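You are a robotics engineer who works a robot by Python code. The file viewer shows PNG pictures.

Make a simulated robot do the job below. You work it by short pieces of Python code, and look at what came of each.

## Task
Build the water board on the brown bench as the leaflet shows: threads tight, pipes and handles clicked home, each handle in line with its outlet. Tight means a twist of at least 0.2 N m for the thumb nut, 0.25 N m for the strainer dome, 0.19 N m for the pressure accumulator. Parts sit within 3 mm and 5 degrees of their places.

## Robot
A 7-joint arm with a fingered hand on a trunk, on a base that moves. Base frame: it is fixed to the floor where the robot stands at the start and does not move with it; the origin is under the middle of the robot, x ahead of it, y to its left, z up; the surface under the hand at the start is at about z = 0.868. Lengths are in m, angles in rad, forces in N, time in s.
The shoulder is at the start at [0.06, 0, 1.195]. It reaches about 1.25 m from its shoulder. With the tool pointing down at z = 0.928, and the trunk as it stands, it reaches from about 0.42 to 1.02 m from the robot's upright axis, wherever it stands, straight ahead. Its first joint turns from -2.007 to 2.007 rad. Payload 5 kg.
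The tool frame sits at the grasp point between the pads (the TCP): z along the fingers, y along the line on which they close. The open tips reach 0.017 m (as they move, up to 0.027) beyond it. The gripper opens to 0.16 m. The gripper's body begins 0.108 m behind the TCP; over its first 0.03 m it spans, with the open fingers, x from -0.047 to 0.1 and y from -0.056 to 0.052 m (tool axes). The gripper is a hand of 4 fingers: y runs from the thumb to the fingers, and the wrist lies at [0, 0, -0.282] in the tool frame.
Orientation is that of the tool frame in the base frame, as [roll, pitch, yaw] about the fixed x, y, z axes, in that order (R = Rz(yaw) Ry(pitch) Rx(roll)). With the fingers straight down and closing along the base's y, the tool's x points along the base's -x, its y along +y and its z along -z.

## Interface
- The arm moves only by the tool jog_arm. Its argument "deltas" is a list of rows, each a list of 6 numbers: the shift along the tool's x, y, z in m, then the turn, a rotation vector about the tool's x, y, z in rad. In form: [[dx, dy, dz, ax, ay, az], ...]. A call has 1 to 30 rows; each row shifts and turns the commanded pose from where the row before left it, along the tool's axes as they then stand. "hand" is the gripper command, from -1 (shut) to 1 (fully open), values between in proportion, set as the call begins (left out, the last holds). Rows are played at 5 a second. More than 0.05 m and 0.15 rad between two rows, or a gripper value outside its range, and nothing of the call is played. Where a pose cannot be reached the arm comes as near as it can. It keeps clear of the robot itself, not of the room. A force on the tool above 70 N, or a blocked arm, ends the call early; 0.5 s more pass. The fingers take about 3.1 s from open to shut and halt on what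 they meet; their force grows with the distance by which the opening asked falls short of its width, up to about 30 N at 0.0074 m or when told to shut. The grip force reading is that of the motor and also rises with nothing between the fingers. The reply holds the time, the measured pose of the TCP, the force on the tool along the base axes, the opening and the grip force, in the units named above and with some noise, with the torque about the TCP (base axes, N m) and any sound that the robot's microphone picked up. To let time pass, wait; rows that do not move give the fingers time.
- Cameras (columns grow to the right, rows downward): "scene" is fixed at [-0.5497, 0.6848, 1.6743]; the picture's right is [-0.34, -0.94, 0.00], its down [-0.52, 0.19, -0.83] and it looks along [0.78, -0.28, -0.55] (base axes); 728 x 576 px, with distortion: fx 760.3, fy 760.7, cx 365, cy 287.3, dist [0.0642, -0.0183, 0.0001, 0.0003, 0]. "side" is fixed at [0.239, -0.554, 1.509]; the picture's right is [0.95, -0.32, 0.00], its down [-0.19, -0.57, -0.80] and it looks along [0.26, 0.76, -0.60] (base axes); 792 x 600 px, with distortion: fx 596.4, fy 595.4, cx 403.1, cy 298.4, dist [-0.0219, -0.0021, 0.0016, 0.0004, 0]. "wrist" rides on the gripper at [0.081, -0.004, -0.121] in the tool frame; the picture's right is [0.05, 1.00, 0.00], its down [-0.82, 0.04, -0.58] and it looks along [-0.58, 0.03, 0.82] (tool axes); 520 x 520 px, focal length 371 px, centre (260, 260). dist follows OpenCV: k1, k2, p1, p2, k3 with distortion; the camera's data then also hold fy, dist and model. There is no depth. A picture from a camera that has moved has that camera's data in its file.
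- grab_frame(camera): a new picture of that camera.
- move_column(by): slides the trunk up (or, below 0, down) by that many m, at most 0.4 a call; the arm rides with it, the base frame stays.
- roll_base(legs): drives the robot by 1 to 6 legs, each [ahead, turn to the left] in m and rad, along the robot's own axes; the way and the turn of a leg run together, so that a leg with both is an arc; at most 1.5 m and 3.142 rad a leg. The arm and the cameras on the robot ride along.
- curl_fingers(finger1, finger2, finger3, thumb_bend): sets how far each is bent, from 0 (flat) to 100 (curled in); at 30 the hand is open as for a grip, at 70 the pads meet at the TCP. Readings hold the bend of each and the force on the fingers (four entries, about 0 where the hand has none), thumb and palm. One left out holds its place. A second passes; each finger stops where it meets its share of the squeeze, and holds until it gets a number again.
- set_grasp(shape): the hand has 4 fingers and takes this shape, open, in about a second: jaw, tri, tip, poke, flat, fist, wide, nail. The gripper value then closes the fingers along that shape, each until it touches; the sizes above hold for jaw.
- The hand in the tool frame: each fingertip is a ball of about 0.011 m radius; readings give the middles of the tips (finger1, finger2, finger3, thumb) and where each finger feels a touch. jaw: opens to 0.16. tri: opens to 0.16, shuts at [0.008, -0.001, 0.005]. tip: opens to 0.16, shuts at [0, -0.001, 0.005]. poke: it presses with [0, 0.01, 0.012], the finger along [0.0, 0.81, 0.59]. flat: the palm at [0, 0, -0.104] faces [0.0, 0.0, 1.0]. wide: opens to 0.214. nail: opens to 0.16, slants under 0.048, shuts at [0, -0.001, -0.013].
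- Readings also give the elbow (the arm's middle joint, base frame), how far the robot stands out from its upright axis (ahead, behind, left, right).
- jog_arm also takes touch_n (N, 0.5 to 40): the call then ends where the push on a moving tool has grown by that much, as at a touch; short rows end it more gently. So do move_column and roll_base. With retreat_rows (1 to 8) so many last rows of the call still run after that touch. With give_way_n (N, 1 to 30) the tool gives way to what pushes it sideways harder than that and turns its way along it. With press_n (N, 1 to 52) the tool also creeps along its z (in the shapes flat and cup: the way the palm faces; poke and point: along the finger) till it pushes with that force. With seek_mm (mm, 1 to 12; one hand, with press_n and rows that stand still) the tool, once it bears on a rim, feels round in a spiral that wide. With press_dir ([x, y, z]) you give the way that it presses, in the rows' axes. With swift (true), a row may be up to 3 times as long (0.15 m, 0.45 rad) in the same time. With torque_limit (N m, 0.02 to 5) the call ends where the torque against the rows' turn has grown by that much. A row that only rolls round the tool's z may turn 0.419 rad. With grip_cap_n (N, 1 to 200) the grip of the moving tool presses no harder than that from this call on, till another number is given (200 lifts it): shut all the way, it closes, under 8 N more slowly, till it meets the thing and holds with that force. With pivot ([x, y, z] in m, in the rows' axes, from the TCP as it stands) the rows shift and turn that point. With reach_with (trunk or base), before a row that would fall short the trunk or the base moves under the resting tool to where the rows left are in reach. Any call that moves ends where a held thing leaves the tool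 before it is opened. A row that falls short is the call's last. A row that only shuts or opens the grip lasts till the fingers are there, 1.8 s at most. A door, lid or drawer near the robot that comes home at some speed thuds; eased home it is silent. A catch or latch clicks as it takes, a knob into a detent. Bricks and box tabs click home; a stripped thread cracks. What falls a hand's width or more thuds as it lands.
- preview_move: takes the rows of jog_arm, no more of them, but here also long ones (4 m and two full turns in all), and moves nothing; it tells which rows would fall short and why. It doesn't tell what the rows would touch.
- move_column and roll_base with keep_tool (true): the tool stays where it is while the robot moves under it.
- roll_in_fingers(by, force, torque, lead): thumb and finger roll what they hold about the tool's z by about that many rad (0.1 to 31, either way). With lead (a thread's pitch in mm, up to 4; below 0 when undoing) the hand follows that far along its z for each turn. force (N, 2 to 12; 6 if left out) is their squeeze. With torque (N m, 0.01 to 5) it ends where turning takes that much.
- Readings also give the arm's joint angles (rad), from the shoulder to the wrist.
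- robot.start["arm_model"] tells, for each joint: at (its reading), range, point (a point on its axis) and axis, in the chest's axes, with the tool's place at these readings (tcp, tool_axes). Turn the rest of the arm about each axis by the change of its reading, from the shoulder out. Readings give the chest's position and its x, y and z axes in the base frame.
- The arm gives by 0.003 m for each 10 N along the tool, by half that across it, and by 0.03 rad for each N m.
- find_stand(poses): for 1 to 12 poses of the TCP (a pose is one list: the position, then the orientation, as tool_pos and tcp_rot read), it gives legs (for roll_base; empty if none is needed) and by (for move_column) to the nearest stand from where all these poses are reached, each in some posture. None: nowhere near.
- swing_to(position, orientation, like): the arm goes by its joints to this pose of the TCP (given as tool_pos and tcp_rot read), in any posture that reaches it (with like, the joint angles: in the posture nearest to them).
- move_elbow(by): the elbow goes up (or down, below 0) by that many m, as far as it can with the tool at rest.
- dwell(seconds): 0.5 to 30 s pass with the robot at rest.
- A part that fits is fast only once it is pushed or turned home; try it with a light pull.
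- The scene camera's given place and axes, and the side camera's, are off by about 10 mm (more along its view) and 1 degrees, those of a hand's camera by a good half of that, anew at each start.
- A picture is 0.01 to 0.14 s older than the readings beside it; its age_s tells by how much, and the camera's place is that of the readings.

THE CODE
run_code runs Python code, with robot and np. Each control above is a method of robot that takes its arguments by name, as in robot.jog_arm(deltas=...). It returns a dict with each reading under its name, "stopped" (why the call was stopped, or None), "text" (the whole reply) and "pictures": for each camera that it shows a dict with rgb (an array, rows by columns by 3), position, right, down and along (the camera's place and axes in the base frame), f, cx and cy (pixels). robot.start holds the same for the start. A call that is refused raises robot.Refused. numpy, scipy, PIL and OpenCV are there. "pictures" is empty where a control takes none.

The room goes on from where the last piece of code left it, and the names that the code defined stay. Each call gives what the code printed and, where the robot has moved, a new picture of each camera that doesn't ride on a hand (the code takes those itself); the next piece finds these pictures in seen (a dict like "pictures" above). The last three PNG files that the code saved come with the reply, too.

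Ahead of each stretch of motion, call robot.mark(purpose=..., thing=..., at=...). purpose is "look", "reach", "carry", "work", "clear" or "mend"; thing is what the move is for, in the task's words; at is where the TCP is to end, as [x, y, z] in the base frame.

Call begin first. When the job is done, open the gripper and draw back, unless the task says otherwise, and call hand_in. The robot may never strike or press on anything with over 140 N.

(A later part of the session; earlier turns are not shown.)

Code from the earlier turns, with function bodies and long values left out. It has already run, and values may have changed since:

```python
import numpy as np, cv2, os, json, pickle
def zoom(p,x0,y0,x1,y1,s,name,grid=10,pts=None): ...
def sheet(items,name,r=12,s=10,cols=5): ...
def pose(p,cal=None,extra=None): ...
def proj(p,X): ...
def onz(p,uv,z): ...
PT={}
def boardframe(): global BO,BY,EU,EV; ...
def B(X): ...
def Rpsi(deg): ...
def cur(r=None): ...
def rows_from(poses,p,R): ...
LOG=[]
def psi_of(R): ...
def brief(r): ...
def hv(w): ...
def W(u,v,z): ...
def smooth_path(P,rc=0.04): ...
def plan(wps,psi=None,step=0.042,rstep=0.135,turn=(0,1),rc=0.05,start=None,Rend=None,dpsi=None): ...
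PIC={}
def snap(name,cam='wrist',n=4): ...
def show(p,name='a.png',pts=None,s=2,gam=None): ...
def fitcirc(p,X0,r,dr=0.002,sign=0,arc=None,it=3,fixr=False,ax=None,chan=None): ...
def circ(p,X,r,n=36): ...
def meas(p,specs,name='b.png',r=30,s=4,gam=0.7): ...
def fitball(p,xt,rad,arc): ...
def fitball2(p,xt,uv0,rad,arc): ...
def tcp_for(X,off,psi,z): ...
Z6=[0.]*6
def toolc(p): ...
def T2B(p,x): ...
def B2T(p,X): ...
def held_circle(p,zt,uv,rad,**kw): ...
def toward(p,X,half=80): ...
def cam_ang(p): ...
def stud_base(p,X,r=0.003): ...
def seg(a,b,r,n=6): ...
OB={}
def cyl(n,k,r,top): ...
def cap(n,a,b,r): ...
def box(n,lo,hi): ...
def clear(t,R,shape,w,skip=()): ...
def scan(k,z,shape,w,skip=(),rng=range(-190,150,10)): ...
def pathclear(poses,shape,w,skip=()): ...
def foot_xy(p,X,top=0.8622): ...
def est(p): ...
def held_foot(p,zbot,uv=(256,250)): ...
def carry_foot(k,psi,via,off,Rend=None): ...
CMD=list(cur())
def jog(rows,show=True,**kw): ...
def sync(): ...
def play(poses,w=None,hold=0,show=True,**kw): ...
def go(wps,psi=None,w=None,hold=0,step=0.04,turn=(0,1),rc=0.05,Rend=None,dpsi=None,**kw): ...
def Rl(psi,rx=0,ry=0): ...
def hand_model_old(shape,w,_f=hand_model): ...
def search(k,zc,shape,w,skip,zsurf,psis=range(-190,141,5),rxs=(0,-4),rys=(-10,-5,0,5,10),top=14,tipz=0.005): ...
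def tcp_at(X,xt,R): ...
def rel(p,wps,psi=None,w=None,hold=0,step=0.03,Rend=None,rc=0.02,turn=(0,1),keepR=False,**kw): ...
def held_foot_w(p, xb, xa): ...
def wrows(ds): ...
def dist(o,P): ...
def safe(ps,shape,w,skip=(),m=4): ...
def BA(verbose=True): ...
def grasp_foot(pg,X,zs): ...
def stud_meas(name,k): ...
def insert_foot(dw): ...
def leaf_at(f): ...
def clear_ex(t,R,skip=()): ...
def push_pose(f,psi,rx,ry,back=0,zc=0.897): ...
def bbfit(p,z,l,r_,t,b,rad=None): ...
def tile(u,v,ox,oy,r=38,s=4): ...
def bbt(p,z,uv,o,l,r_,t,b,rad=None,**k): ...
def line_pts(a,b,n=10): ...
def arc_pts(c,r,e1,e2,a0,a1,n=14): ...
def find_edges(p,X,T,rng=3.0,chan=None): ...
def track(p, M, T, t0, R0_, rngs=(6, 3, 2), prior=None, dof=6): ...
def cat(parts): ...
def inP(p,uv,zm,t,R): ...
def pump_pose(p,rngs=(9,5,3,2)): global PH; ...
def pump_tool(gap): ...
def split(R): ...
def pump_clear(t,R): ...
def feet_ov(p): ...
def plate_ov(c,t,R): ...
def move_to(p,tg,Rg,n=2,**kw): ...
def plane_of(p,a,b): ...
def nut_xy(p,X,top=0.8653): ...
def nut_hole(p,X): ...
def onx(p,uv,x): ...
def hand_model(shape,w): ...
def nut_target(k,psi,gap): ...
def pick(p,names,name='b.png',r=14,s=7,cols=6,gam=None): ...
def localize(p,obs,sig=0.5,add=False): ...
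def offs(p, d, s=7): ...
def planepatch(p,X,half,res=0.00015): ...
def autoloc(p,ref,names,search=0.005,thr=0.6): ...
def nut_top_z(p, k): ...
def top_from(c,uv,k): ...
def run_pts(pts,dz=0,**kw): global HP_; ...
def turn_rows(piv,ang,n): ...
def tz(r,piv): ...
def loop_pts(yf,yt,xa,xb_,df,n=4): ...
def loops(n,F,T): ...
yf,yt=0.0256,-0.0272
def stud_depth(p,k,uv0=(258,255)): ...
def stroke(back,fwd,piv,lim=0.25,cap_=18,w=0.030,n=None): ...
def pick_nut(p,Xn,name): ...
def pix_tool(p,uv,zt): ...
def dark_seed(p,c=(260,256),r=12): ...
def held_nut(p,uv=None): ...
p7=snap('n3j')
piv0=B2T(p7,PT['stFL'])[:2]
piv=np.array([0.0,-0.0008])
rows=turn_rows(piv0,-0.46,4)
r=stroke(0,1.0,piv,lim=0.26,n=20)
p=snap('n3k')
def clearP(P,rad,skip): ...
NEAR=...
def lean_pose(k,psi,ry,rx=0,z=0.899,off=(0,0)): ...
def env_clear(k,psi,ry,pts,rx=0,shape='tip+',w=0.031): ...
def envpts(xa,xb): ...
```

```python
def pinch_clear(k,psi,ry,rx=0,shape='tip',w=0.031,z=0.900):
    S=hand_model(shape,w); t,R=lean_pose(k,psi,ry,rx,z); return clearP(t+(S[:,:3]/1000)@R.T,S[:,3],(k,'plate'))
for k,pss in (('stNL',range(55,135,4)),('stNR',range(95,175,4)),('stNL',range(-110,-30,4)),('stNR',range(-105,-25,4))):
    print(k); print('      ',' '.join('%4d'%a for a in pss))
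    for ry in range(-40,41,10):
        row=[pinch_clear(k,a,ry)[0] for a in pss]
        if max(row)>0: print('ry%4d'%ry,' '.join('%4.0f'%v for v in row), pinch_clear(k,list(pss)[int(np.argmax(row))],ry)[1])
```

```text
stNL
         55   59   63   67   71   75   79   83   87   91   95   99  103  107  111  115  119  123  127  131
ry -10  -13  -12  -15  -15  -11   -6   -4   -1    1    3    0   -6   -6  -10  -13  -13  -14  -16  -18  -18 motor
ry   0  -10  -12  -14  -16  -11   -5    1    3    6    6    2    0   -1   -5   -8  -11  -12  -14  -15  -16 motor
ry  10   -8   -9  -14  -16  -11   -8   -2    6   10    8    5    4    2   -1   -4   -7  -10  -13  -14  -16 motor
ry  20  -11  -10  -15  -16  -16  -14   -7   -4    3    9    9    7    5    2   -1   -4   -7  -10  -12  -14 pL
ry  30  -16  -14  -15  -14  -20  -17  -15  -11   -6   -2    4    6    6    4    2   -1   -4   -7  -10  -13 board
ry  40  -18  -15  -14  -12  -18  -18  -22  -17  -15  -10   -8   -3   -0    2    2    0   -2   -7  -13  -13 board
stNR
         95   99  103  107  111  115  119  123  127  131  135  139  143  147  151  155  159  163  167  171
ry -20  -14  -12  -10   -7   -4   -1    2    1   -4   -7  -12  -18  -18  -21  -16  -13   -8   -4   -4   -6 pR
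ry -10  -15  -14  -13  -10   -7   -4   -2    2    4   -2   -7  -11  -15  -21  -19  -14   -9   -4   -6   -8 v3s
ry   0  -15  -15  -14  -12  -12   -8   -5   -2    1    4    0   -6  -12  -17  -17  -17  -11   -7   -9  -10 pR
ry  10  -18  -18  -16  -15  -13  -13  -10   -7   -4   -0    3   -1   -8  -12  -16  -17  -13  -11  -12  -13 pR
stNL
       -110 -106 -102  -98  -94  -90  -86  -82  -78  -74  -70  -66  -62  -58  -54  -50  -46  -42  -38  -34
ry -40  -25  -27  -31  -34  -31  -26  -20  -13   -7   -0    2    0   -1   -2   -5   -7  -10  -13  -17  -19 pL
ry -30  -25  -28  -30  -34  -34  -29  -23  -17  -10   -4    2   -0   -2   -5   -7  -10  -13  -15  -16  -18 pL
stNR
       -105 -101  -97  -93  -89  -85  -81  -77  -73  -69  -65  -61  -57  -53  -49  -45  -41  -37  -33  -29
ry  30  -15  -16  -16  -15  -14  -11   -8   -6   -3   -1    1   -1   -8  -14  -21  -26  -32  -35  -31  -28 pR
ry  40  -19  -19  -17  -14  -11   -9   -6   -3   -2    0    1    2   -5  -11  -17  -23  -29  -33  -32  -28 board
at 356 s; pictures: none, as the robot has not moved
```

```python
for l in LOG[-75:]:
    if 'bend' in l: print(l['time'],l['shape'],l['gripper_width'],l['grip_force'],l['bend'],l['finger forces'][:5],np.round(np.array(l['fingertips'])[[0,1,3],1:]*1000).astype(int).tolist())
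```

```text
55.5 tip 0.0343 0.1 [5.0, 61.0, 3.0, 62.0] [0.1, 0.1, 0.1, 0.0, 0.0] [[119, -10], [29, 7], [-30, 4]]
58.3 tip 0.0343 0.1 [5.0, 61.0, 1.0, 62.0] [0.1, 0.0, 0.1, 0.0, 0.0] [[119, -10], [29, 7], [-30, 4]]
61.9 tip 0.0345 0.1 [5.0, 61.0, 1.0, 62.0] [0.0, 0.7, 0.1, 0.0, 0.0] [[119, -10], [28, 6], [-30, 4]]
63.3 tip 0.0346 0.1 [5.0, 60.0, 1.0, 62.0] [0.1, 0.9, 0.0, 0.0, 0.0] [[119, -10], [29, 7], [-30, 4]]
65.1 tip 0.034 0.0 [5.0, 61.0, 1.0, 62.0] [0.1, 0.1, 0.1, 0.0, 0.1] [[119, -10], [29, 7], [-30, 4]]
67.2 tip 0.034 0.0 [5.0, 61.0, 1.0, 62.0] [0.1, 0.0, 0.0, 0.0, 0.1] [[119, -10], [29, 7], [-30, 4]]
69.7 tip 0.0147 5.9 [26.0, 67.0, 15.0, 66.0] [0.0, 6.0, 4.0, 0.1, 5.6] [[96, 4], [17, 6], [-22, 4]]
73.1 tip 0.0146 6.2 [27.0, 67.0, 27.0, 66.0] [0.1, 5.9, 0.1, 0.0, 5.5] [[94, 5], [17, 6], [-22, 4]]
73.7 tip 0.0142 6.4 [27.0, 66.0, 27.0, 66.0] [0.1, 5.5, 0.0, 0.1, 5.2] [[94, 5], [18, 7], [-22, 4]]
75.6 tip 0.0143 6.7 [27.0, 66.0, 27.0, 66.0] [0.0, 6.9, 0.0, 0.0, 5.7] [[94, 5], [18, 7], [-22, 4]]
77.3 tip 0.0359 0.1 [4.0, 61.0, 2.0, 61.0] [0.1, 0.1, 0.0, 0.1, 0.1] [[121, -12], [28, 7], [-30, 4]]
80.1 tip 0.0361 0.0 [1.0, 61.0, 2.0, 61.0] [0.0, 0.1, 0.1, 0.0, 0.1] [[125, -15], [28, 7], [-30, 4]]
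81.0 jaw 0.1598 0.1 [29.0, 31.0, 29.0, 32.0] [0.0, 0.1, 0.0, 0.0, 0.0] [[91, 6], [87, 7], [-88, 6]]
83.3 jaw 0.0753 0.1 [52.0, 52.0, 51.0, 51.0] [0.1, 0.0, 0.0, 0.0, 0.0] [[48, 6], [49, 6], [-50, 3]]
85.6 jaw 0.051 30.6 [58.0, 58.0, 58.0, 57.0] [9.5, 9.0, 9.2, 0.1, 29.0] [[36, 5], [35, 6], [-38, 4]]
88.0 jaw 0.0511 30.5 [58.0, 58.0, 58.0, 57.0] [9.9, 9.4, 9.5, 0.0, 28.6] [[35, 6], [35, 6], [-38, 4]]
94.1 jaw 0.0507 30.1 [58.0, 58.0, 58.0, 57.0] [10.0, 9.5, 9.0, 0.1, 28.3] [[35, 6], [35, 6], [-38, 4]]
95.1 jaw 0.0507 29.4 [58.0, 58.0, 58.0, 57.0] [10.1, 9.6, 9.0, 0.0, 28.4] [[35, 6], [35, 6], [-38, 4]]
97.6 jaw 0.0507 29.8 [58.0, 58.0, 58.0, 57.0] [11.0, 9.7, 9.2, 0.0, 29.6] [[35, 6], [35, 6], [-39, 4]]
98.9 jaw 0.0732 0.1 [52.0, 52.0, 52.0, 52.0] [0.0, 0.0, 0.1, 0.1, 0.1] [[47, 8], [47, 6], [-50, 4]]
102.6 jaw 0.0732 0.0 [51.0, 52.0, 52.0, 52.0] [0.1, 0.0, 0.0, 0.0, 0.0] [[48, 7], [47, 6], [-50, 4]]
103.5 tip 0.1598 0.1 [9.0, 30.0, 8.0, 31.0] [0.0, 0.1, 0.0, 0.1, 0.0] [[116, -10], [90, 7], [-90, 5]]
106.3 tip 0.0392 0.0 [3.0, 62.0, 3.0, 59.0] [0.0, 0.0, 0.0, 0.1, 0.0] [[124, -14], [26, 5], [-33, 4]]
108.0 tip 0.0217 6.9 [11.0, 66.0, 11.0, 63.0] [0.0, 5.4, 0.0, 0.0, 5.6] [[113, -6], [19, 6], [-25, 4]]
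111.4 tip 0.0211 7.2 [23.0, 66.0, 23.0, 64.0] [0.0, 5.5, 0.1, 0.0, 5.6] [[98, 3], [19, 6], [-25, 4]]
112.3 tip 0.0211 7.2 [23.0, 66.0, 23.0, 64.0] [0.1, 5.3, 0.0, 0.0, 5.8] [[98, 3], [19, 6], [-25, 4]]
114.4 tip 0.0211 7.9 [23.0, 66.0, 23.0, 64.0] [0.0, 5.3, 0.0, 0.0, 5.9] [[98, 3], [19, 6], [-25, 4]]
168.8 tip 0.0 6.3 [27.0, 71.0, 27.0, 70.0] [0.0, 0.0, 0.0, 0.0, 0.0] [[94, 5], [7, 6], [-12, 4]]
171.0 tip 0.042 0.0 [1.0, 60.0, 1.0, 59.0] [0.0, 0.0, 0.1, 0.1, 0.0] [[125, -15], [30, 7], [-34, 5]]
171.6 tip 0.0362 4.6 [1.0, 61.0, 3.0, 61.0] [0.0, 0.0, 0.1, 0.0, 0.0] [[125, -15], [29, 6], [-31, 4]]
231.2 tip 0.0059 6.5 [25.0, 68.0, 26.0, 71.0] [0.0, 3.8, 0.1, 0.0, 3.4] [[97, 4], [14, 5], [-10, 3]]
232.4 tip 0.0365 0.0 [1.0, 61.0, 1.0, 61.0] [0.0, 0.0, 0.0, 0.0, 0.0] [[125, -16], [29, 6], [-30, 3]]
233.6 tip 0.0361 0.1 [1.0, 61.0, 1.0, 61.0] [0.0, 0.0, 0.0, 0.0, 0.0] [[125, -16], [29, 6], [-30, 3]]
234.8 tip 0.0369 0.2 [1.0, 61.0, 1.0, 61.0] [0.0, 0.4, 0.0, 0.0, 0.7] [[125, -16], [29, 6], [-30, 3]]
236.3 tip 0.0372 0.0 [1.0, 61.0, 1.0, 61.0] [0.0, 0.0, 0.0, 0.1, 0.1] [[125, -16], [29, 6], [-31, 4]]
237.8 tip 0.0374 0.2 [1.0, 60.0, 1.0, 61.0] [0.0, 1.5, 0.0, 0.0, 0.0] [[124, -14], [31, 7], [-31, 4]]
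239.3 tip 0.0358 0.1 [1.0, 61.0, 1.0, 61.0] [0.0, 0.0, 0.1, 0.1, 1.6] [[124, -14], [28, 7], [-32, 4]]
245.8 tip 0.0363 0.2 [1.0, 61.0, 1.0, 60.0] [0.0, 0.0, 0.1, 0.0, 3.9] [[124, -14], [28, 6], [-33, 5]]
247.1 tip 0.0342 0.0 [1.0, 61.0, 1.0, 62.0] [0.1, 0.0, 0.0, 0.0, 0.5] [[124, -14], [28, 6], [-26, 4]]
249.6 tip 0.0218 18.0 [26.0, 66.0, 23.0, 64.0] [0.0, 11.8, 0.0, 0.0, 9.7] [[96, 4], [18, 6], [-24, 3]]
252.3 tip 0.0211 18.1 [27.0, 66.0, 27.0, 64.0] [0.0, 16.5, 0.0, 0.1, 12.7] [[96, 4], [18, 6], [-24, 3]]
253.8 tip 0.0297 0.0 [14.0, 63.0, 12.0, 62.0] [0.0, 0.0, 0.0, 0.0, 0.1] [[111, -5], [25, 7], [-27, 4]]
254.6 tip 0.029 0.0 [2.0, 62.0, 2.0, 63.0] [0.1, 0.1, 0.1, 0.0, 0.1] [[124, -15], [25, 7], [-27, 4]]
255.9 tip 0.0324 0.0 [2.0, 59.0, 2.0, 63.0] [0.0, 6.5, 0.0, 0.0, 0.1] [[125, -15], [31, 8], [-27, 4]]
261.0 tip 0.0278 0.0 [2.0, 63.0, 2.0, 64.0] [0.1, 0.1, 0.0, 0.0, 0.0] [[125, -15], [25, 6], [-24, 2]]
267.5 tip 0.0323 0.1 [2.0, 61.0, 2.0, 62.0] [0.0, 5.8, 0.1, 0.0, 0.1] [[125, -15], [29, 7], [-26, 4]]
269.8 tip 0.0278 0.1 [2.0, 63.0, 2.0, 64.0] [0.0, 0.0, 0.0, 0.0, 0.2] [[125, -15], [24, 6], [-24, 4]]
273.3 tip 0.0292 0.0 [2.0, 63.0, 2.0, 63.0] [0.0, 0.1, 0.1, 0.0, 0.5] [[125, -15], [24, 6], [-24, 4]]
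275.2 tip 0.0226 11.2 [23.0, 66.0, 23.0, 64.0] [0.1, 7.9, 0.0, 0.0, 5.5] [[100, 2], [19, 6], [-23, 3]]
277.9 tip 0.0212 17.9 [27.0, 66.0, 27.0, 64.0] [0.0, 16.5, 0.0, 0.1, 12.8] [[94, 5], [19, 6], [-22, 3]]
280.6 tip 0.0311 0.1 [2.0, 63.0, 2.0, 62.0] [0.1, 0.0, 0.1, 0.0, 0.0] [[123, -13], [26, 6], [-28, 4]]
286.5 tip 0.0297 0.1 [2.0, 63.0, 2.0, 63.0] [0.0, 0.0, 0.1, 0.1, 0.0] [[123, -13], [26, 6], [-27, 4]]
288.2 tip 0.022 18.4 [17.0, 65.0, 22.0, 65.0] [0.1, 15.6, 0.1, 0.0, 15.0] [[105, 2], [21, 6], [-21, 4]]
291.3 tip 0.0208 17.8 [19.0, 65.0, 27.0, 65.0] [0.0, 14.4, 0.0, 0.0, 13.8] [[102, 2], [20, 6], [-20, 3]]
294.6 tip 0.0316 0.0 [2.0, 63.0, 1.0, 62.0] [0.1, 0.1, 0.0, 0.2, 0.0] [[124, -15], [25, 7], [-28, 4]]
296.3 tip 0.022 18.4 [17.0, 66.0, 18.0, 65.0] [0.0, 15.3, 0.0, 0.1, 13.9] [[105, 0], [20, 6], [-21, 3]]
303.3 tip 0.0218 17.9 [25.0, 66.0, 26.0, 65.0] [0.0, 17.8, 0.0, 0.0, 16.6] [[96, 4], [20, 6], [-21, 3]]
305.6 tip 0.0314 0.1 [2.0, 62.0, 6.0, 62.0] [0.0, 0.1, 0.0, 0.1, 0.1] [[124, -12], [26, 6], [-28, 4]]
308.0 tip 0.04 0.1 [2.0, 60.0, 2.0, 61.0] [0.0, 0.1, 0.0, 0.0, 0.0] [[124, -12], [31, 6], [-32, 4]]
309.0 tip 0.04 0.0 [2.0, 60.0, 2.0, 61.0] [0.1, 0.0, 0.1, 0.1, 0.6] [[124, -12], [31, 6], [-32, 4]]
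310.5 tip 0.0222 7.1 [8.0, 65.0, 7.0, 65.0] [0.0, 5.4, 0.1, 0.0, 6.2] [[116, -7], [22, 6], [-22, 5]]
313.4 tip 0.021 6.7 [27.0, 65.0, 27.0, 65.0] [0.1, 5.7, 0.0, 0.0, 5.6] [[94, 4], [22, 6], [-22, 5]]
314.3 tip 0.021 7.4 [27.0, 65.0, 27.0, 65.0] [0.0, 5.6, 0.0, 0.1, 5.6] [[94, 4], [22, 6], [-22, 5]]
314.7 tip 0.021 7.2 [27.0, 65.0, 27.0, 65.0] [0.0, 5.7, 0.0, 0.0, 5.5] [[94, 4], [22, 6], [-22, 5]]
316.4 tip 0.0205 7.2 [27.0, 65.0, 27.0, 66.0] [0.0, 6.0, 0.1, 0.0, 7.0] [[95, 4], [21, 6], [-22, 5]]
318.2 tip 0.0201 7.3 [27.0, 65.0, 27.0, 66.0] [0.1, 5.2, 0.1, 0.0, 7.3] [[95, 4], [20, 5], [-22, 5]]
320.7 tip 0.0287 0.0 [1.0, 62.0, 1.0, 63.0] [0.0, 0.0, 0.1, 0.0, 0.0] [[125, -15], [26, 7], [-28, 4]]
327.1 tip 0.0306 0.2 [1.0, 61.0, 1.0, 62.0] [0.0, 6.1, 0.1, 0.1, 0.0] [[125, -15], [27, 7], [-27, 4]]
331.8 tip 0.0291 0.0 [1.0, 63.0, 1.0, 63.0] [0.0, 0.0, 0.0, 0.1, 0.9] [[125, -15], [25, 6], [-24, 3]]
338.3 tip 0.0306 0.0 [1.0, 61.0, 1.0, 63.0] [0.0, 5.9, 0.0, 0.1, 0.0] [[125, -15], [29, 8], [-27, 4]]
344.9 tip 0.0311 0.1 [1.0, 63.0, 1.0, 62.0] [0.0, 0.0, 0.0, 0.0, 5.0] [[125, -15], [25, 6], [-30, 6]]
346.0 tip 0.0291 0.1 [1.0, 63.0, 1.0, 63.0] [0.0, 0.0, 0.1, 0.1, 0.0] [[125, -15], [25, 6], [-24, 3]]
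347.2 tip 0.0303 0.0 [1.0, 63.0, 1.0, 62.0] [0.0, 0.0, 0.0, 0.0, 0.0] [[125, -15], [25, 6], [-27, 4]]
349.0 tip 0.0215 17.9 [22.0, 66.0, 22.0, 65.0] [0.1, 16.0, 0.0, 0.1, 15.8] [[100, 2], [18, 6], [-22, 2]]
355.6 tip 0.0212 18.3 [28.0, 67.0, 28.0, 65.0] [0.0, 15.4, 0.1, 0.0, 19.1] [[94, 4], [18, 5], [-22, 2]]
at 356 s; pictures: none, as the robot has not moved
```

```python
def thumb_pose(k,psi,rx,w,phi,rad,ry=0,z=0.9005):
    R=Rl(psi,rx,ry); a=np.radians(psi-90+phi)   # the thumb stands on the -y side of the nut
    c=np.r_[PT[k][:2]+rad*np.array([np.cos(a),np.sin(a)]),z]
    return c-R@np.array([0,-(w/2+0.013),0.004]),R
def thumb_env(k,psi,rx,w,p0,p1,ry=0):
    S=hand_model('tip+',w); Ps=[]
    for phi in np.linspace(p0,p1,5):
        for rad in (0.019,0.029):
            t,R=thumb_pose(k,psi,rx,w,phi,rad,ry); Ps.append(t+(S[:,:3]/1000)@R.T)
    return clearP(np.concatenate(Ps),np.tile(S[:,3],10),(k,'plate','board'))
print(Rl(0,-20,0)@[0,1,0])
for k,pss in (('stNL',range(90,215,10)),('stNR',range(20,150,10))):
    print(k); print('            ',' '.join('%4d'%a for a in pss))
    for w in (0.06,0.11,0.16):
        for rx in (-10,-15,-20,-25,-30):
            row=[thumb_env(k,a,rx,w,-50,50) for a in pss]
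            if max(row)[0]>0: print('w%.2f rx%4d'%(w,rx),' '.join('%4.0f'%v[0] for v in row), max(row)[1])
for k,pss in (('stNL',range(67,123,4)),('stNR',range(107,163,4))):
    print(k); print('      ',' '.join('%4d'%a for a in pss))
    for ry in range(-30,31,10):
        row=[pinch_clear(k,a,ry,shape='tip+')[0] for a in pss]
        if max(row)>0: print('ry%4d'%ry,' '.join('%4.0f'%v for v in row), pinch_clear(k,list(pss)[int(np.argmax(row))],ry,shape='tip+')[1])
```

```text
[0.     0.9397 0.342 ]
stNL
               90  100  110  120  130  140  150  160  170  180  190  200  210
w0.11 rx -10  -10   -6   -1    4    7   12    0  -14  -21  -16  -14   -4   -3 head
w0.11 rx -15  -10   -6   -2    4   10   10   -2  -15  -22  -18  -10   -6   -2 motor
w0.11 rx -20  -11   -7   -2    4   10    7   -4  -14  -14  -14  -14   -9    2 motor
w0.11 rx -25  -12   -8   -2    4    8    5   -2   -3   -3   -3   -3   -3    2 stFL
w0.11 rx -30  -14   -8   -2    4    6    7    7    7    7    7    7    7    8 head
w0.16 rx -10   -9   -5   -1    4    9   14   12   12    9    2    7   15   13 sAccIn
w0.16 rx -15  -10   -6   -1    4    9   14   15   14   14    9   12   18   13 pL
w0.16 rx -20  -10   -6   -2    4   10   12   13   14   15   18   21   18   13 stFL
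w0.16 rx -25  -11   -7   -2    4   10   11   12   13   15   18   19   18   13 str
w0.16 rx -30  -12   -8   -2    4    8    9   10   12   15   18   17   17   13 str
stNR
               20   30   40   50   60   70   80   90  100  110  120  130  140
w0.11 rx -10   -2   -8  -16  -19  -16  -10    4    7    7    2   -3   -8  -11 v2s
w0.11 rx -15   -1   -7  -13  -20  -18  -12    2   12    8    2   -4   -8  -12 stFR
w0.11 rx -20   -1  -10  -14  -14  -14  -14   -1    9    8    2   -4   -9  -13 head
w0.11 rx -25   -0   -3   -3   -3   -3   -3   -0    7    8    2   -4  -10  -14 stFR
w0.11 rx -30    8    7    7    7    7    7    8    6    6    2   -4  -11  -16 head
w0.16 rx -10   15   17    5    4   14   15   15   12    7    2   -3   -7  -10 pL
w0.16 rx -15   15   20   11   10   15   14   14   12    7    2   -3   -8  -11 pL
w0.16 rx -20   15   20   19   16   14   13   13   12    8    2   -4   -8  -12 pR
w0.16 rx -25   15   20   19   16   14   12   11   10    8    2   -4   -9  -13 pR
w0.16 rx -30   15   18   19   16   13   10    9    8    8    2   -4   -9  -14 stFR
stNL
         67   71   75   79   83   87   91   95   99  103  107  111  115  119
ry -10   -9   -8   -6   -4   -1    1    3    0   -6   -6  -10  -13  -13  -14 motor
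ry   0  -13   -6   -1    1    3    6    8    5    0   -1   -5   -8  -11  -12 pL
ry  10  -14   -9   -8   -2    6   10   10    8    5    2   -1   -4   -7  -10 pL
ry  20  -16  -16  -14   -7   -4    3    9    9    7    5    2   -1   -4   -7 pL
ry  30  -14  -20  -17  -15  -11   -6   -2    4    7    6    4    2   -1   -4 pL
stNR
        107  111  115  119  123  127  131  135  139  143  147  151  155  159
ry -30   -5   -2   -2   -1   -3   -5   -5   -7   -7   -6   -4   -0    4    3 sAccIn
ry -20   -7   -4   -1    2    2    0    1    1   -3   -5   -5   -3    0    1 v3
ry -10  -10   -7   -4   -2    2    4    5    7    4    1    0   -1   -0   -2 sAccIn
ry   0  -12  -12   -8   -5   -2    1    4    7    6    3    1   -1   -3   -5 pR
ry  10  -15  -13  -13  -10   -7   -4   -0    3    1   -1   -4   -6   -8   -9 pR
at 356 s; pictures: none, as the robot has not moved
```

```python
robot.mark(purpose='clear',thing='thumb nut',at=[0.528,0.305,0.955])
t,R=cur(); 
r=jog([Z6]*2+wrows([[0,0,0.010],[-0.001,0.004,0.018],[0.0,0.004,0.026]]),hand=hv(0.031))
tg=tcp_for(PT['n2'],(0,-0.0012),88,0.897)
robot.mark(purpose='reach',thing='thumb nut',at=[*map(float,tg[:2]),0.869])
t=CMD[0]; ps0=psi_of(CMD[1])
ps=plan([W(-20,130,1.0),W(35,270,1.0),np.r_[tg[:2],0.96],tg],None,dpsi=88-ps0,start=tuple(CMD),turn=(0.03,0.8),rstep=0.145)
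safe(ps,'tip+',0.04,('n2','stFL'),m=8)
print(len(ps)); print(robot.preview_move(deltas=[list(map(float,x)) for x in rows_from(ps,*CMD)][:30])['text'])
play(ps,0.040,1)
p=snap('n2a'); show(p,'a.png')
X1,X2,r1,r2,E=nut_xy(p,PT['n2']); print(X1,X2,r1,r2,B2T(p,X1),B2T(p,X2))
c=proj(p,X1); zoom(p,c[0]-70,c[1]-60,c[0]+70,c[1]+60,6,'b.png',20,E)
```

```text
t 358.2 p [0.5307 0.3061 0.9582] psi -103.2 z [-0.0006  0.0001 -1.    ] F [0.5, -0.6, -0.5] T [0.0, 0.04, 0.01] w 0.0303 g 0.1 stop: None
   extra {"joints allow a turn about the tool's z of": [3.142, -4.712]}
   meas-cmd [ 1.4  1.4 -2.1] [0.0023 0.002  0.0009]
clearance (15.6, 'leaflet')
27
every row is in reach
fingertips at the last pose, as now bent (base frame): [[0.746, 0.362, 0.904], [0.837, 0.389, 0.89], [0.739, 0.422, 0.912], [0.892, 0.387, 0.893]]
t 364.1 p [0.865  0.3863 0.8964] psi 88.2 z [-0.0016  0.0011 -1.    ] F [-0.4, 0.7, 0.4] T [0.0, -0.02, 0.0] w 0.0386 g 0.0 stop: None
   extra {"joints allow a turn about the tool's z of": [5.934, -0.698]}
   meas-cmd [ 1.1 -0.4 -0.6] [-0.0016 -0.001  -0.0027]
   err mm [ 1.1 -0.4 -0.6] rows 27
[0.865  0.3856 0.8653] [0.865  0.3854 0.8653] 0.013152312627210519 0.0031896425221648633 [ 0.0009 -0.0008  0.0307] [ 0.001  -0.0007  0.0307]
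at 364 s; pictures: scene, side, a.png, b.png
```

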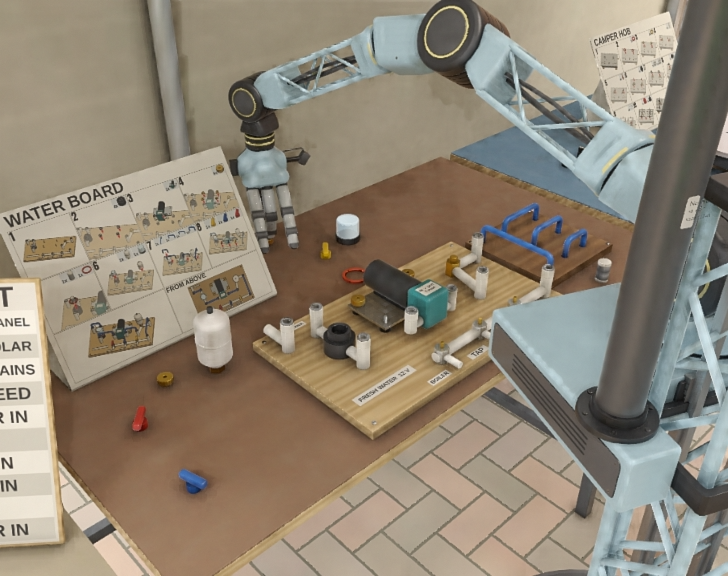

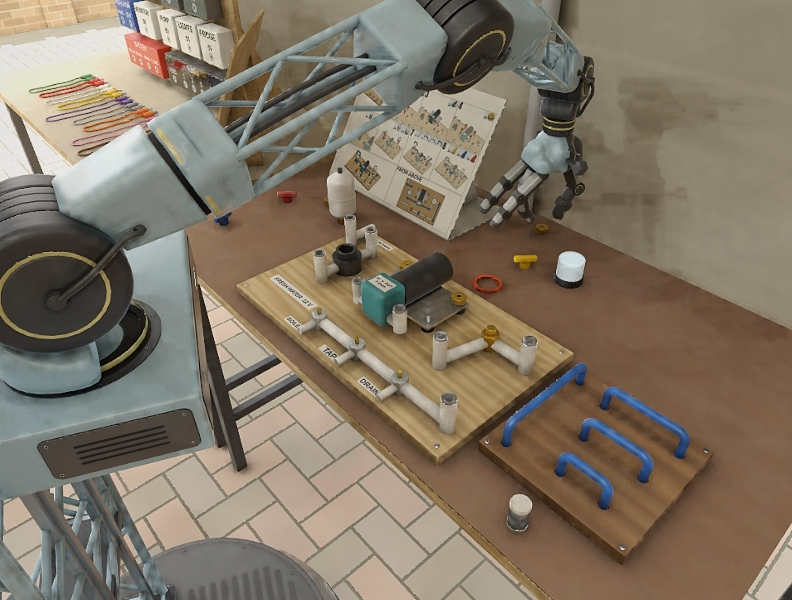

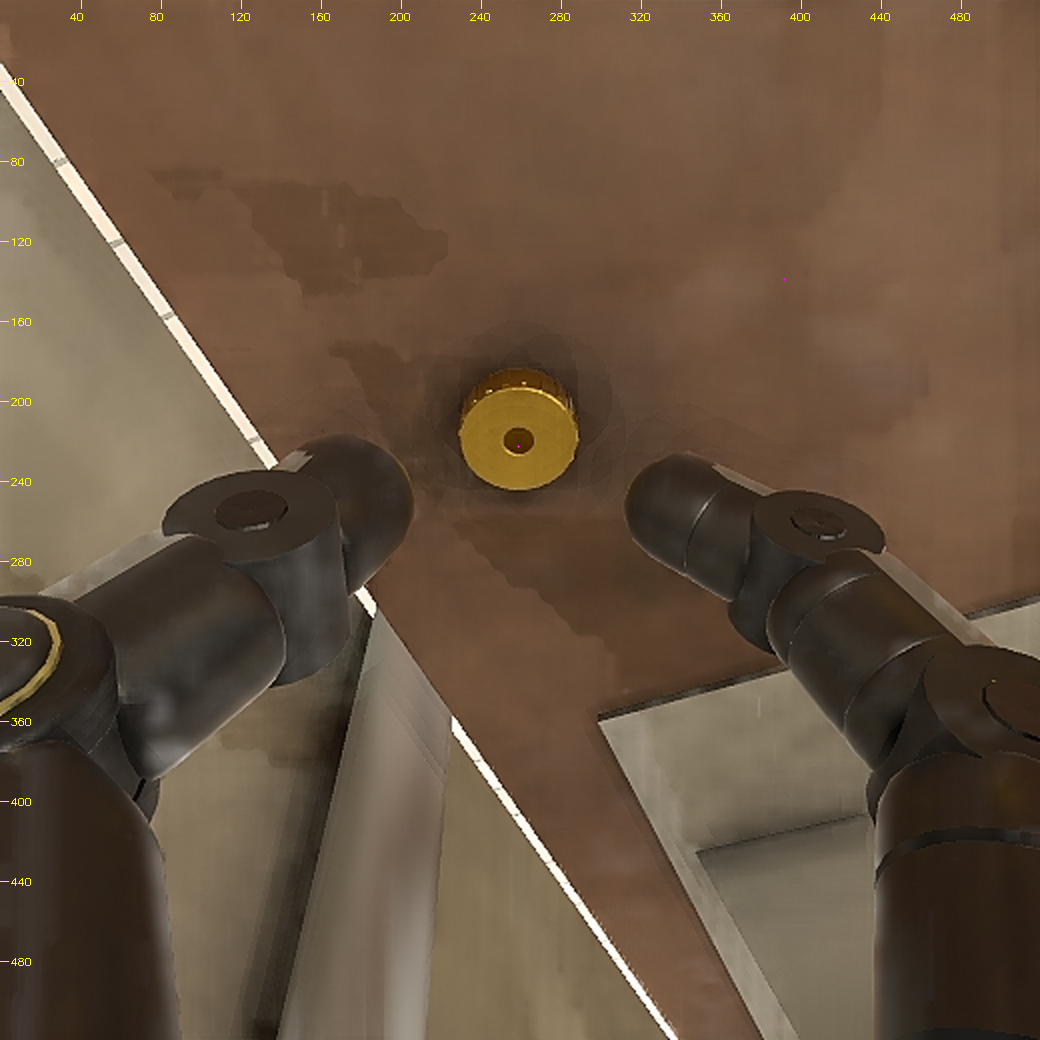

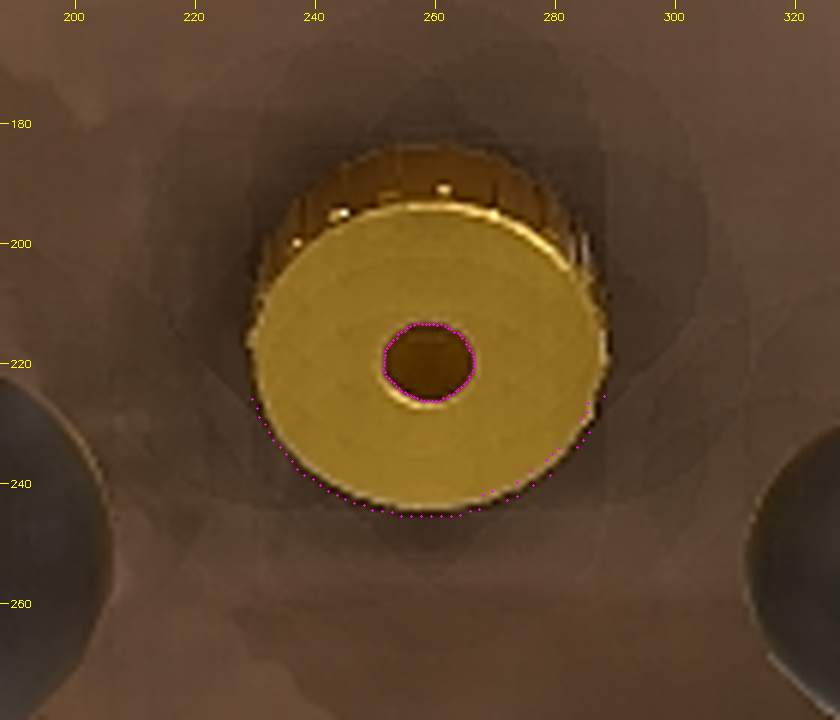

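```python
Xn=(X1+X2)/2
q,xt=pick_nut(p,Xn,'n2')
d=np.clip(xt[:2]-[0,-0.0005],-0.002,0.002)*0.7
r=jog([[d[0],d[1],0,0,0,0]]+[Z6]*4,hand=hv(0.014),grip_cap_n=7)
print(r['finger forces'],r['bend'],r['gripper_width'])
q=snap('n2c'); xt=held_nut(q); print(np.round(xt*1000,1)); show(q,'a.png')
```

```text
t 365.5 p [0.8623 0.3873 0.868 ] psi 88.2 z [-0.0006  0.001  -1.    ] F [1.1, -0.3, 0.0] T [-0.02, 0.0, 0.0] w 0.0386 g 0.1 stop: None
   extra {"joints allow a turn about the tool's z of": [5.934, -0.698]}
   meas-cmd [-1.4  1.7 -1.6] [-0.0002 -0.0007 -0.002 ]
   err mm [-1.5  1.7 -1. ]
nut in tool [ 1.1 -2.6  4.1]
t 367.0 p [0.864  0.3869 0.8681] psi 88.2 z [-0.0006  0.001  -1.    ] F [-0.1, -0.6, -0.2] T [-0.02, -0.01, 0.01] w 0.0216 g 7.2 stop: None
   extra {'mean force': [0.15, 0.21, 0.28], 'touch': [None, [-0.0018, 0.0133, 0.0056], None, [0.0015, -0.0129, 0.0043]], "joints allow a turn about the tool's z of": [5.934, -0.698]}
   meas-cmd [-0.7  1.7 -1.1] [-0.0001 -0.0006 -0.0015]
[0.0, 5.7, 0.0, 0.1, 6.2, 0.1] [18.0, 65.0, 17.0, 64.0] 0.0216
  hole [ 0.57 -0.79  3.4 ] 3.16 rim [ 0.57 -0.83  3.4 ] 12.85
[ 0.6 -0.8  3.4]
at 367 s; pictures: scene, side, a.png
```

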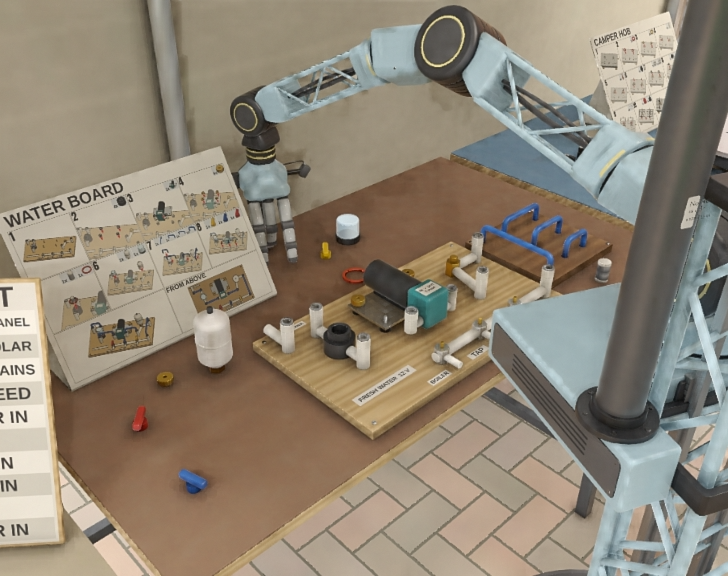

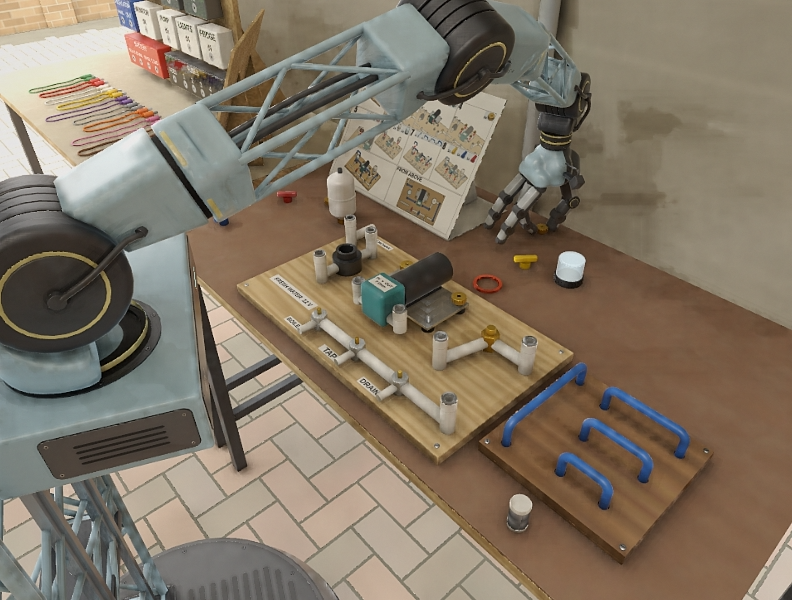

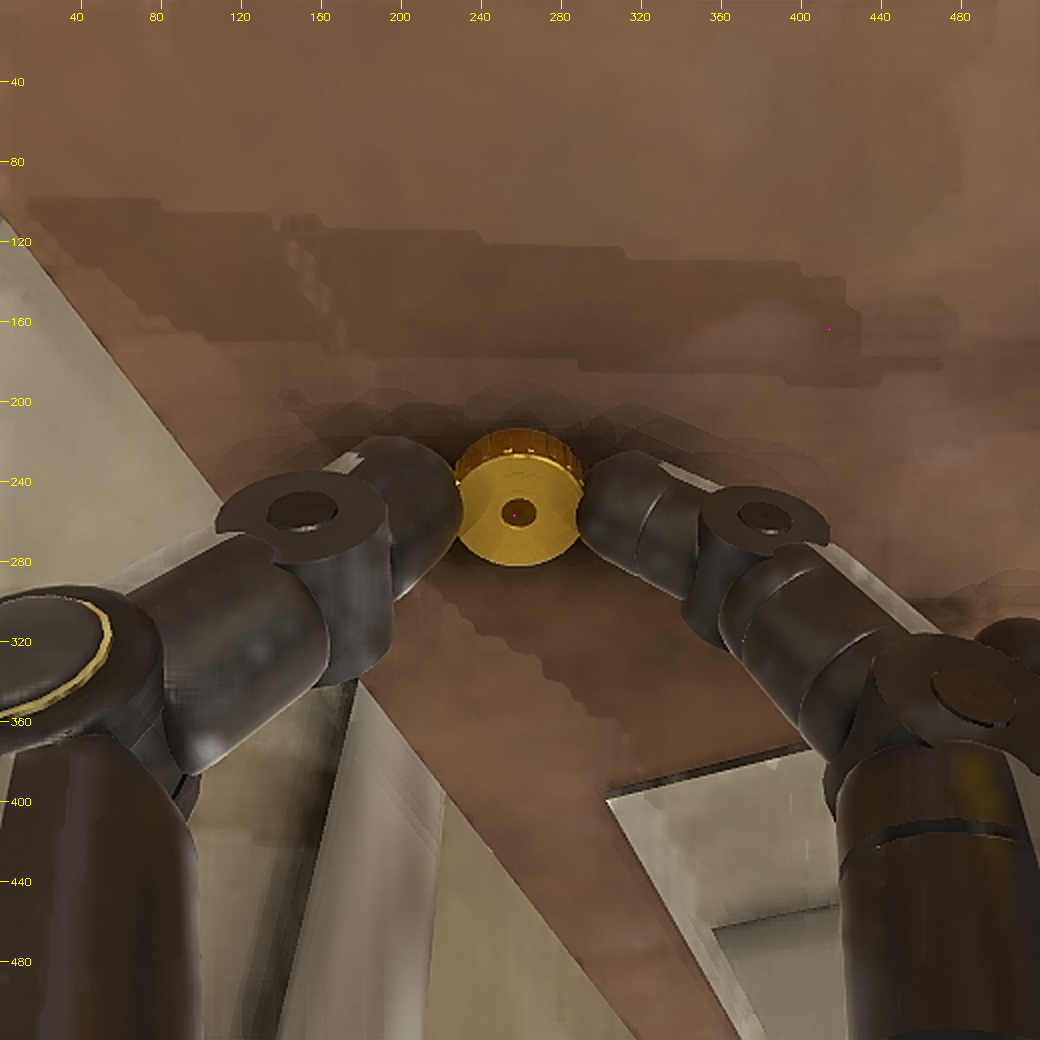

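```python
OB.pop('n2')
NB=np.array([xt[0],xt[1],0.0186])
tg=nut_target('stNL',89,0.016)
robot.mark(purpose='carry',thing='thumb nut',at=[*map(float,tg[:2]),0.907])
t=CMD[0]
ps=plan([t+[0,0,0.06],W(-25,300,0.985),np.r_[tg[:2],0.985],tg],89,start=tuple(CMD),rc=0.03,step=0.04)
safe(ps,'tip',0.026,('stNL','plate'))
play(ps,None,2)
p=snap('n2d'); show(p,'a.png'); xt=held_nut(p)
vis=[k for k in PT if (PT[k]-pose(p)[0])@pose(p)[1][:,2]>0.03 and np.all(np.abs(proj(p,PT[k])-260)<255)]; print(vis)
```

```text
clearance (11.9, 'pL')
t 370.6 p [0.4593 0.271  0.9288] psi 89.0 z [-0.0016  0.001  -1.    ] F [0.3, 0.2, -0.5] T [0.01, 0.02, -0.03] w 0.0215 g 7.3 stop: None
   extra {'mean force': [0.05, -0.2, -0.75], 'touch': [None, [-0.0014, 0.0127, 0.0059], None, [0.0006, -0.0133, 0.0045]], "joints allow a turn about the tool's z of": [6.283, -1.571]}
   meas-cmd [-2.4  0.9 -1.5] [-0.0016 -0.001  -0.0003]
   err mm [-2.4  0.9 -1.5] rows 15
  hole [ 0.36 -0.93  3.4 ] 3.21 rim [ 0.34 -0.9   3.4 ] 12.72
['bFL', 'f1', 'f2', 'f3', 'n1', 'pA', 'sStrIn', 'sStrOut', 'sTank', 'stFL', 'stNL', 'str', 'h1', 'h2', 'h3', 'h4', 'blue2', 'f1o', 'stFLb', 'stNLb']
at 371 s; pictures: scene, side, a.png
```

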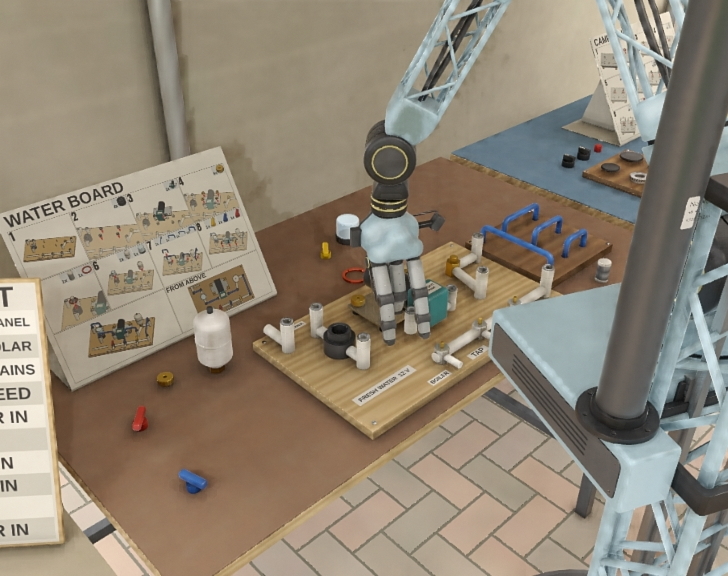

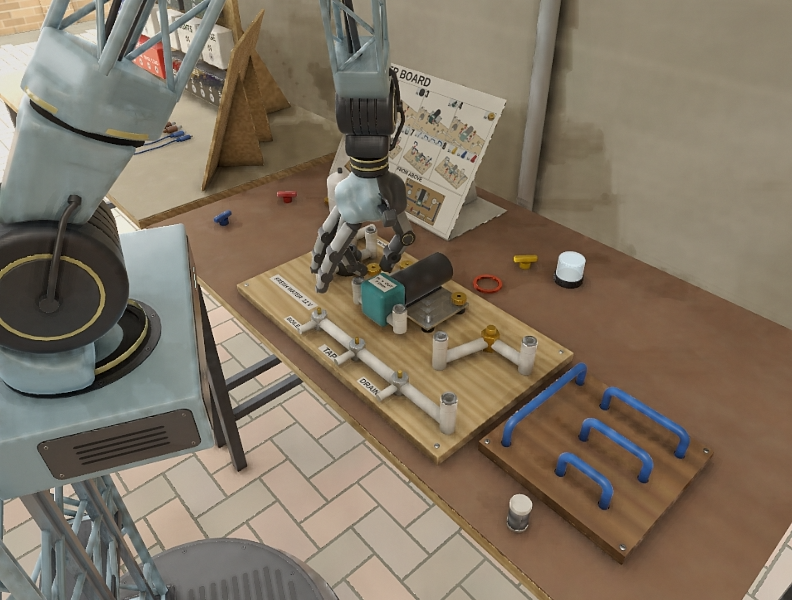

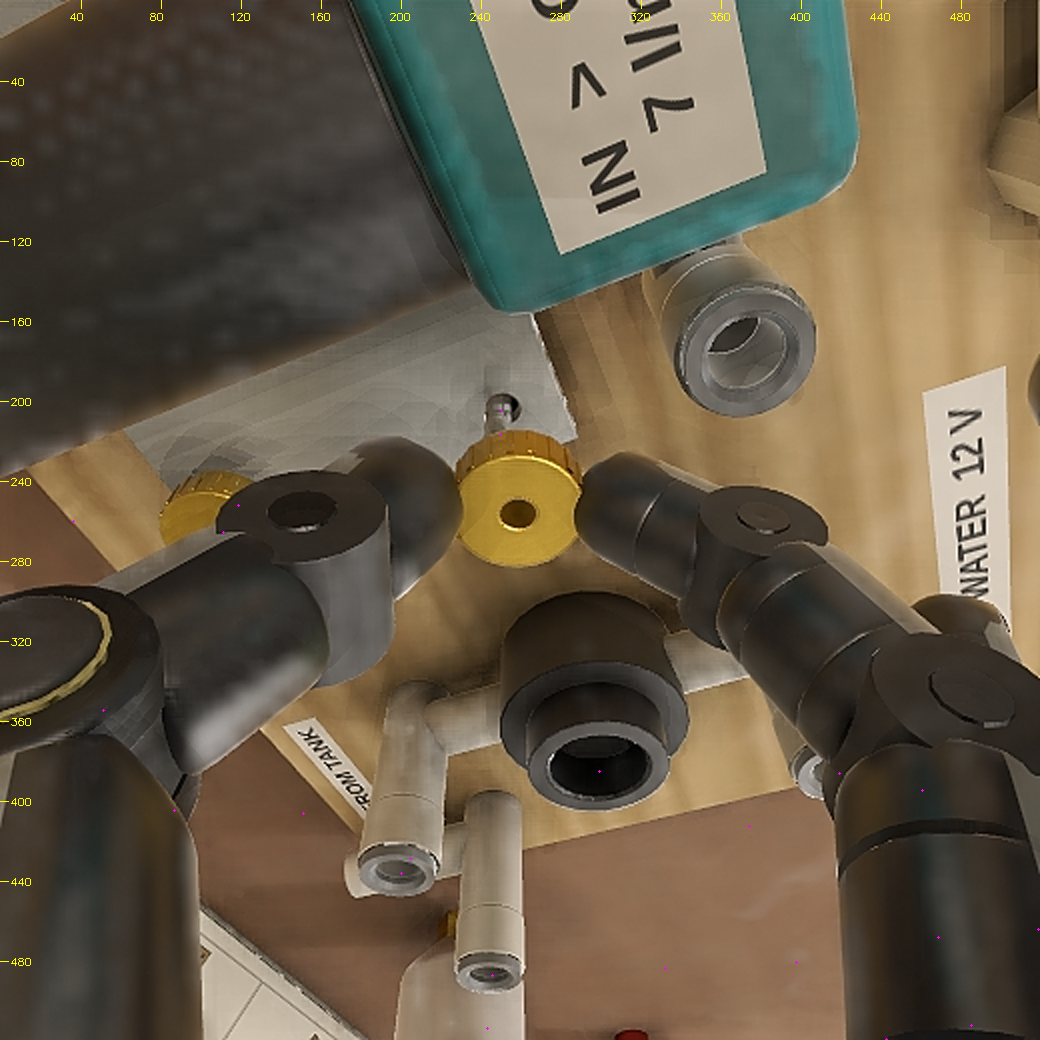

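```python
pick(p,['stNLb','stNL','sStrIn','sTank'],'a.png',r=22,s=10,cols=2)
X,rr,res,E=fitcirc(p,PT['str'],0.0135,dr=0.003,sign=1); print(X,rr,res,B(X))
X2,rr2,res2,E2=fitcirc(p,PT['str'],0.0195,dr=0.002,sign=0,arc=tuple(np.array(toward(p,PT['str'],80))+180)); print(X2,rr2,res2,B(X2))
zoom(p,240,330,360,420,8,'b.png',20,np.r_[E,E2])
```

```text
[0.4336 0.3646 0.912 ] 0.013403168942153753 0.00014354489779972324 [-164.8375   33.1259  911.9993]
[0.4337 0.3652 0.912 ] 0.0197665102577546 8.996037449261404e-05 [-165.3451   33.4775  911.9993]
at 371 s; pictures: a.png, b.png
```

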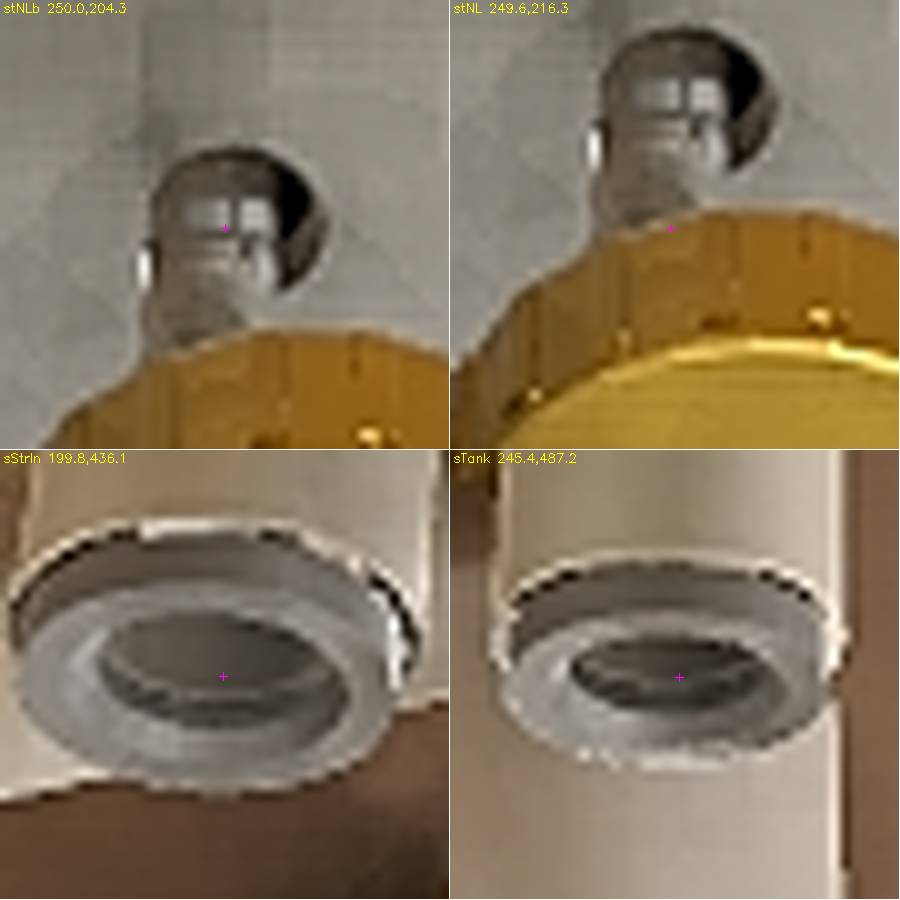

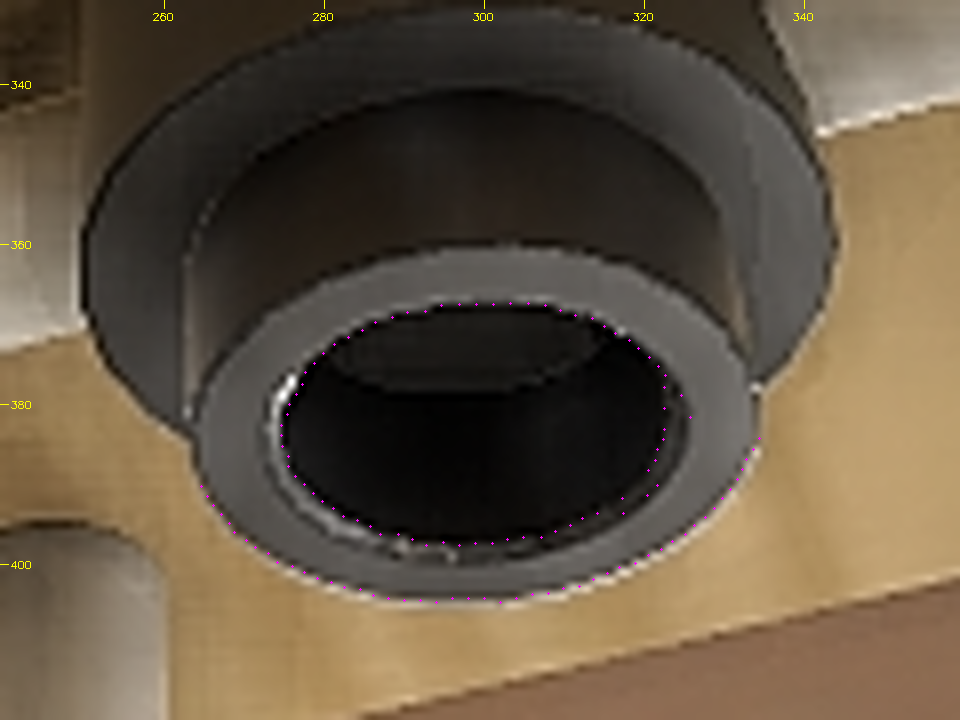

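```python
its=[]
for k in ['n3d','n3e','n3f','n3h','n3i']:
    q=PIC[k]; a=23.3+180
    X,rr,res,E=fitcirc(q,PT['stNLb']+np.r_[-0.001*EV[:2],0],0.004,dr=0.0012,sign=1,arc=(a-110,a+15),it=4,fixr=True)
    print(k,np.round(B(X)-B(PT['stNLb']),2),rr,res); its.append((k,q,tuple(proj(q,X)),E))
a=23.3+180
X,rr,res,E=fitcirc(p,onz(p,(251.6,204.2),0.884),0.004,dr=0.0008,sign=1,arc=(a-40,a+150),it=4); print(np.round(B(X)-B(PT['stNLb']),2),rr,res); its.append(('now',p,tuple(proj(p,X)),E))
sheet(its,'a.png',r=16,s=10,cols=3)
```

```text
n3d [-0.87 -0.91  0.  ] 0.004 0.00010027491485067788
n3e [-1.22 -0.92  0.  ] 0.004 8.208397856708472e-05
n3f [-1.09 -0.67  0.  ] 0.004 0.00012892095712743745
n3h [-1.25 -0.73  0.  ] 0.004 7.751700214908347e-05
n3i [-1.17 -0.71  0.  ] 0.004 0.00011434578721424959
[ 0.3  -0.31  0.  ] 0.0037377933271157673 7.546254634651283e-05
at 371 s; pictures: a.png
```

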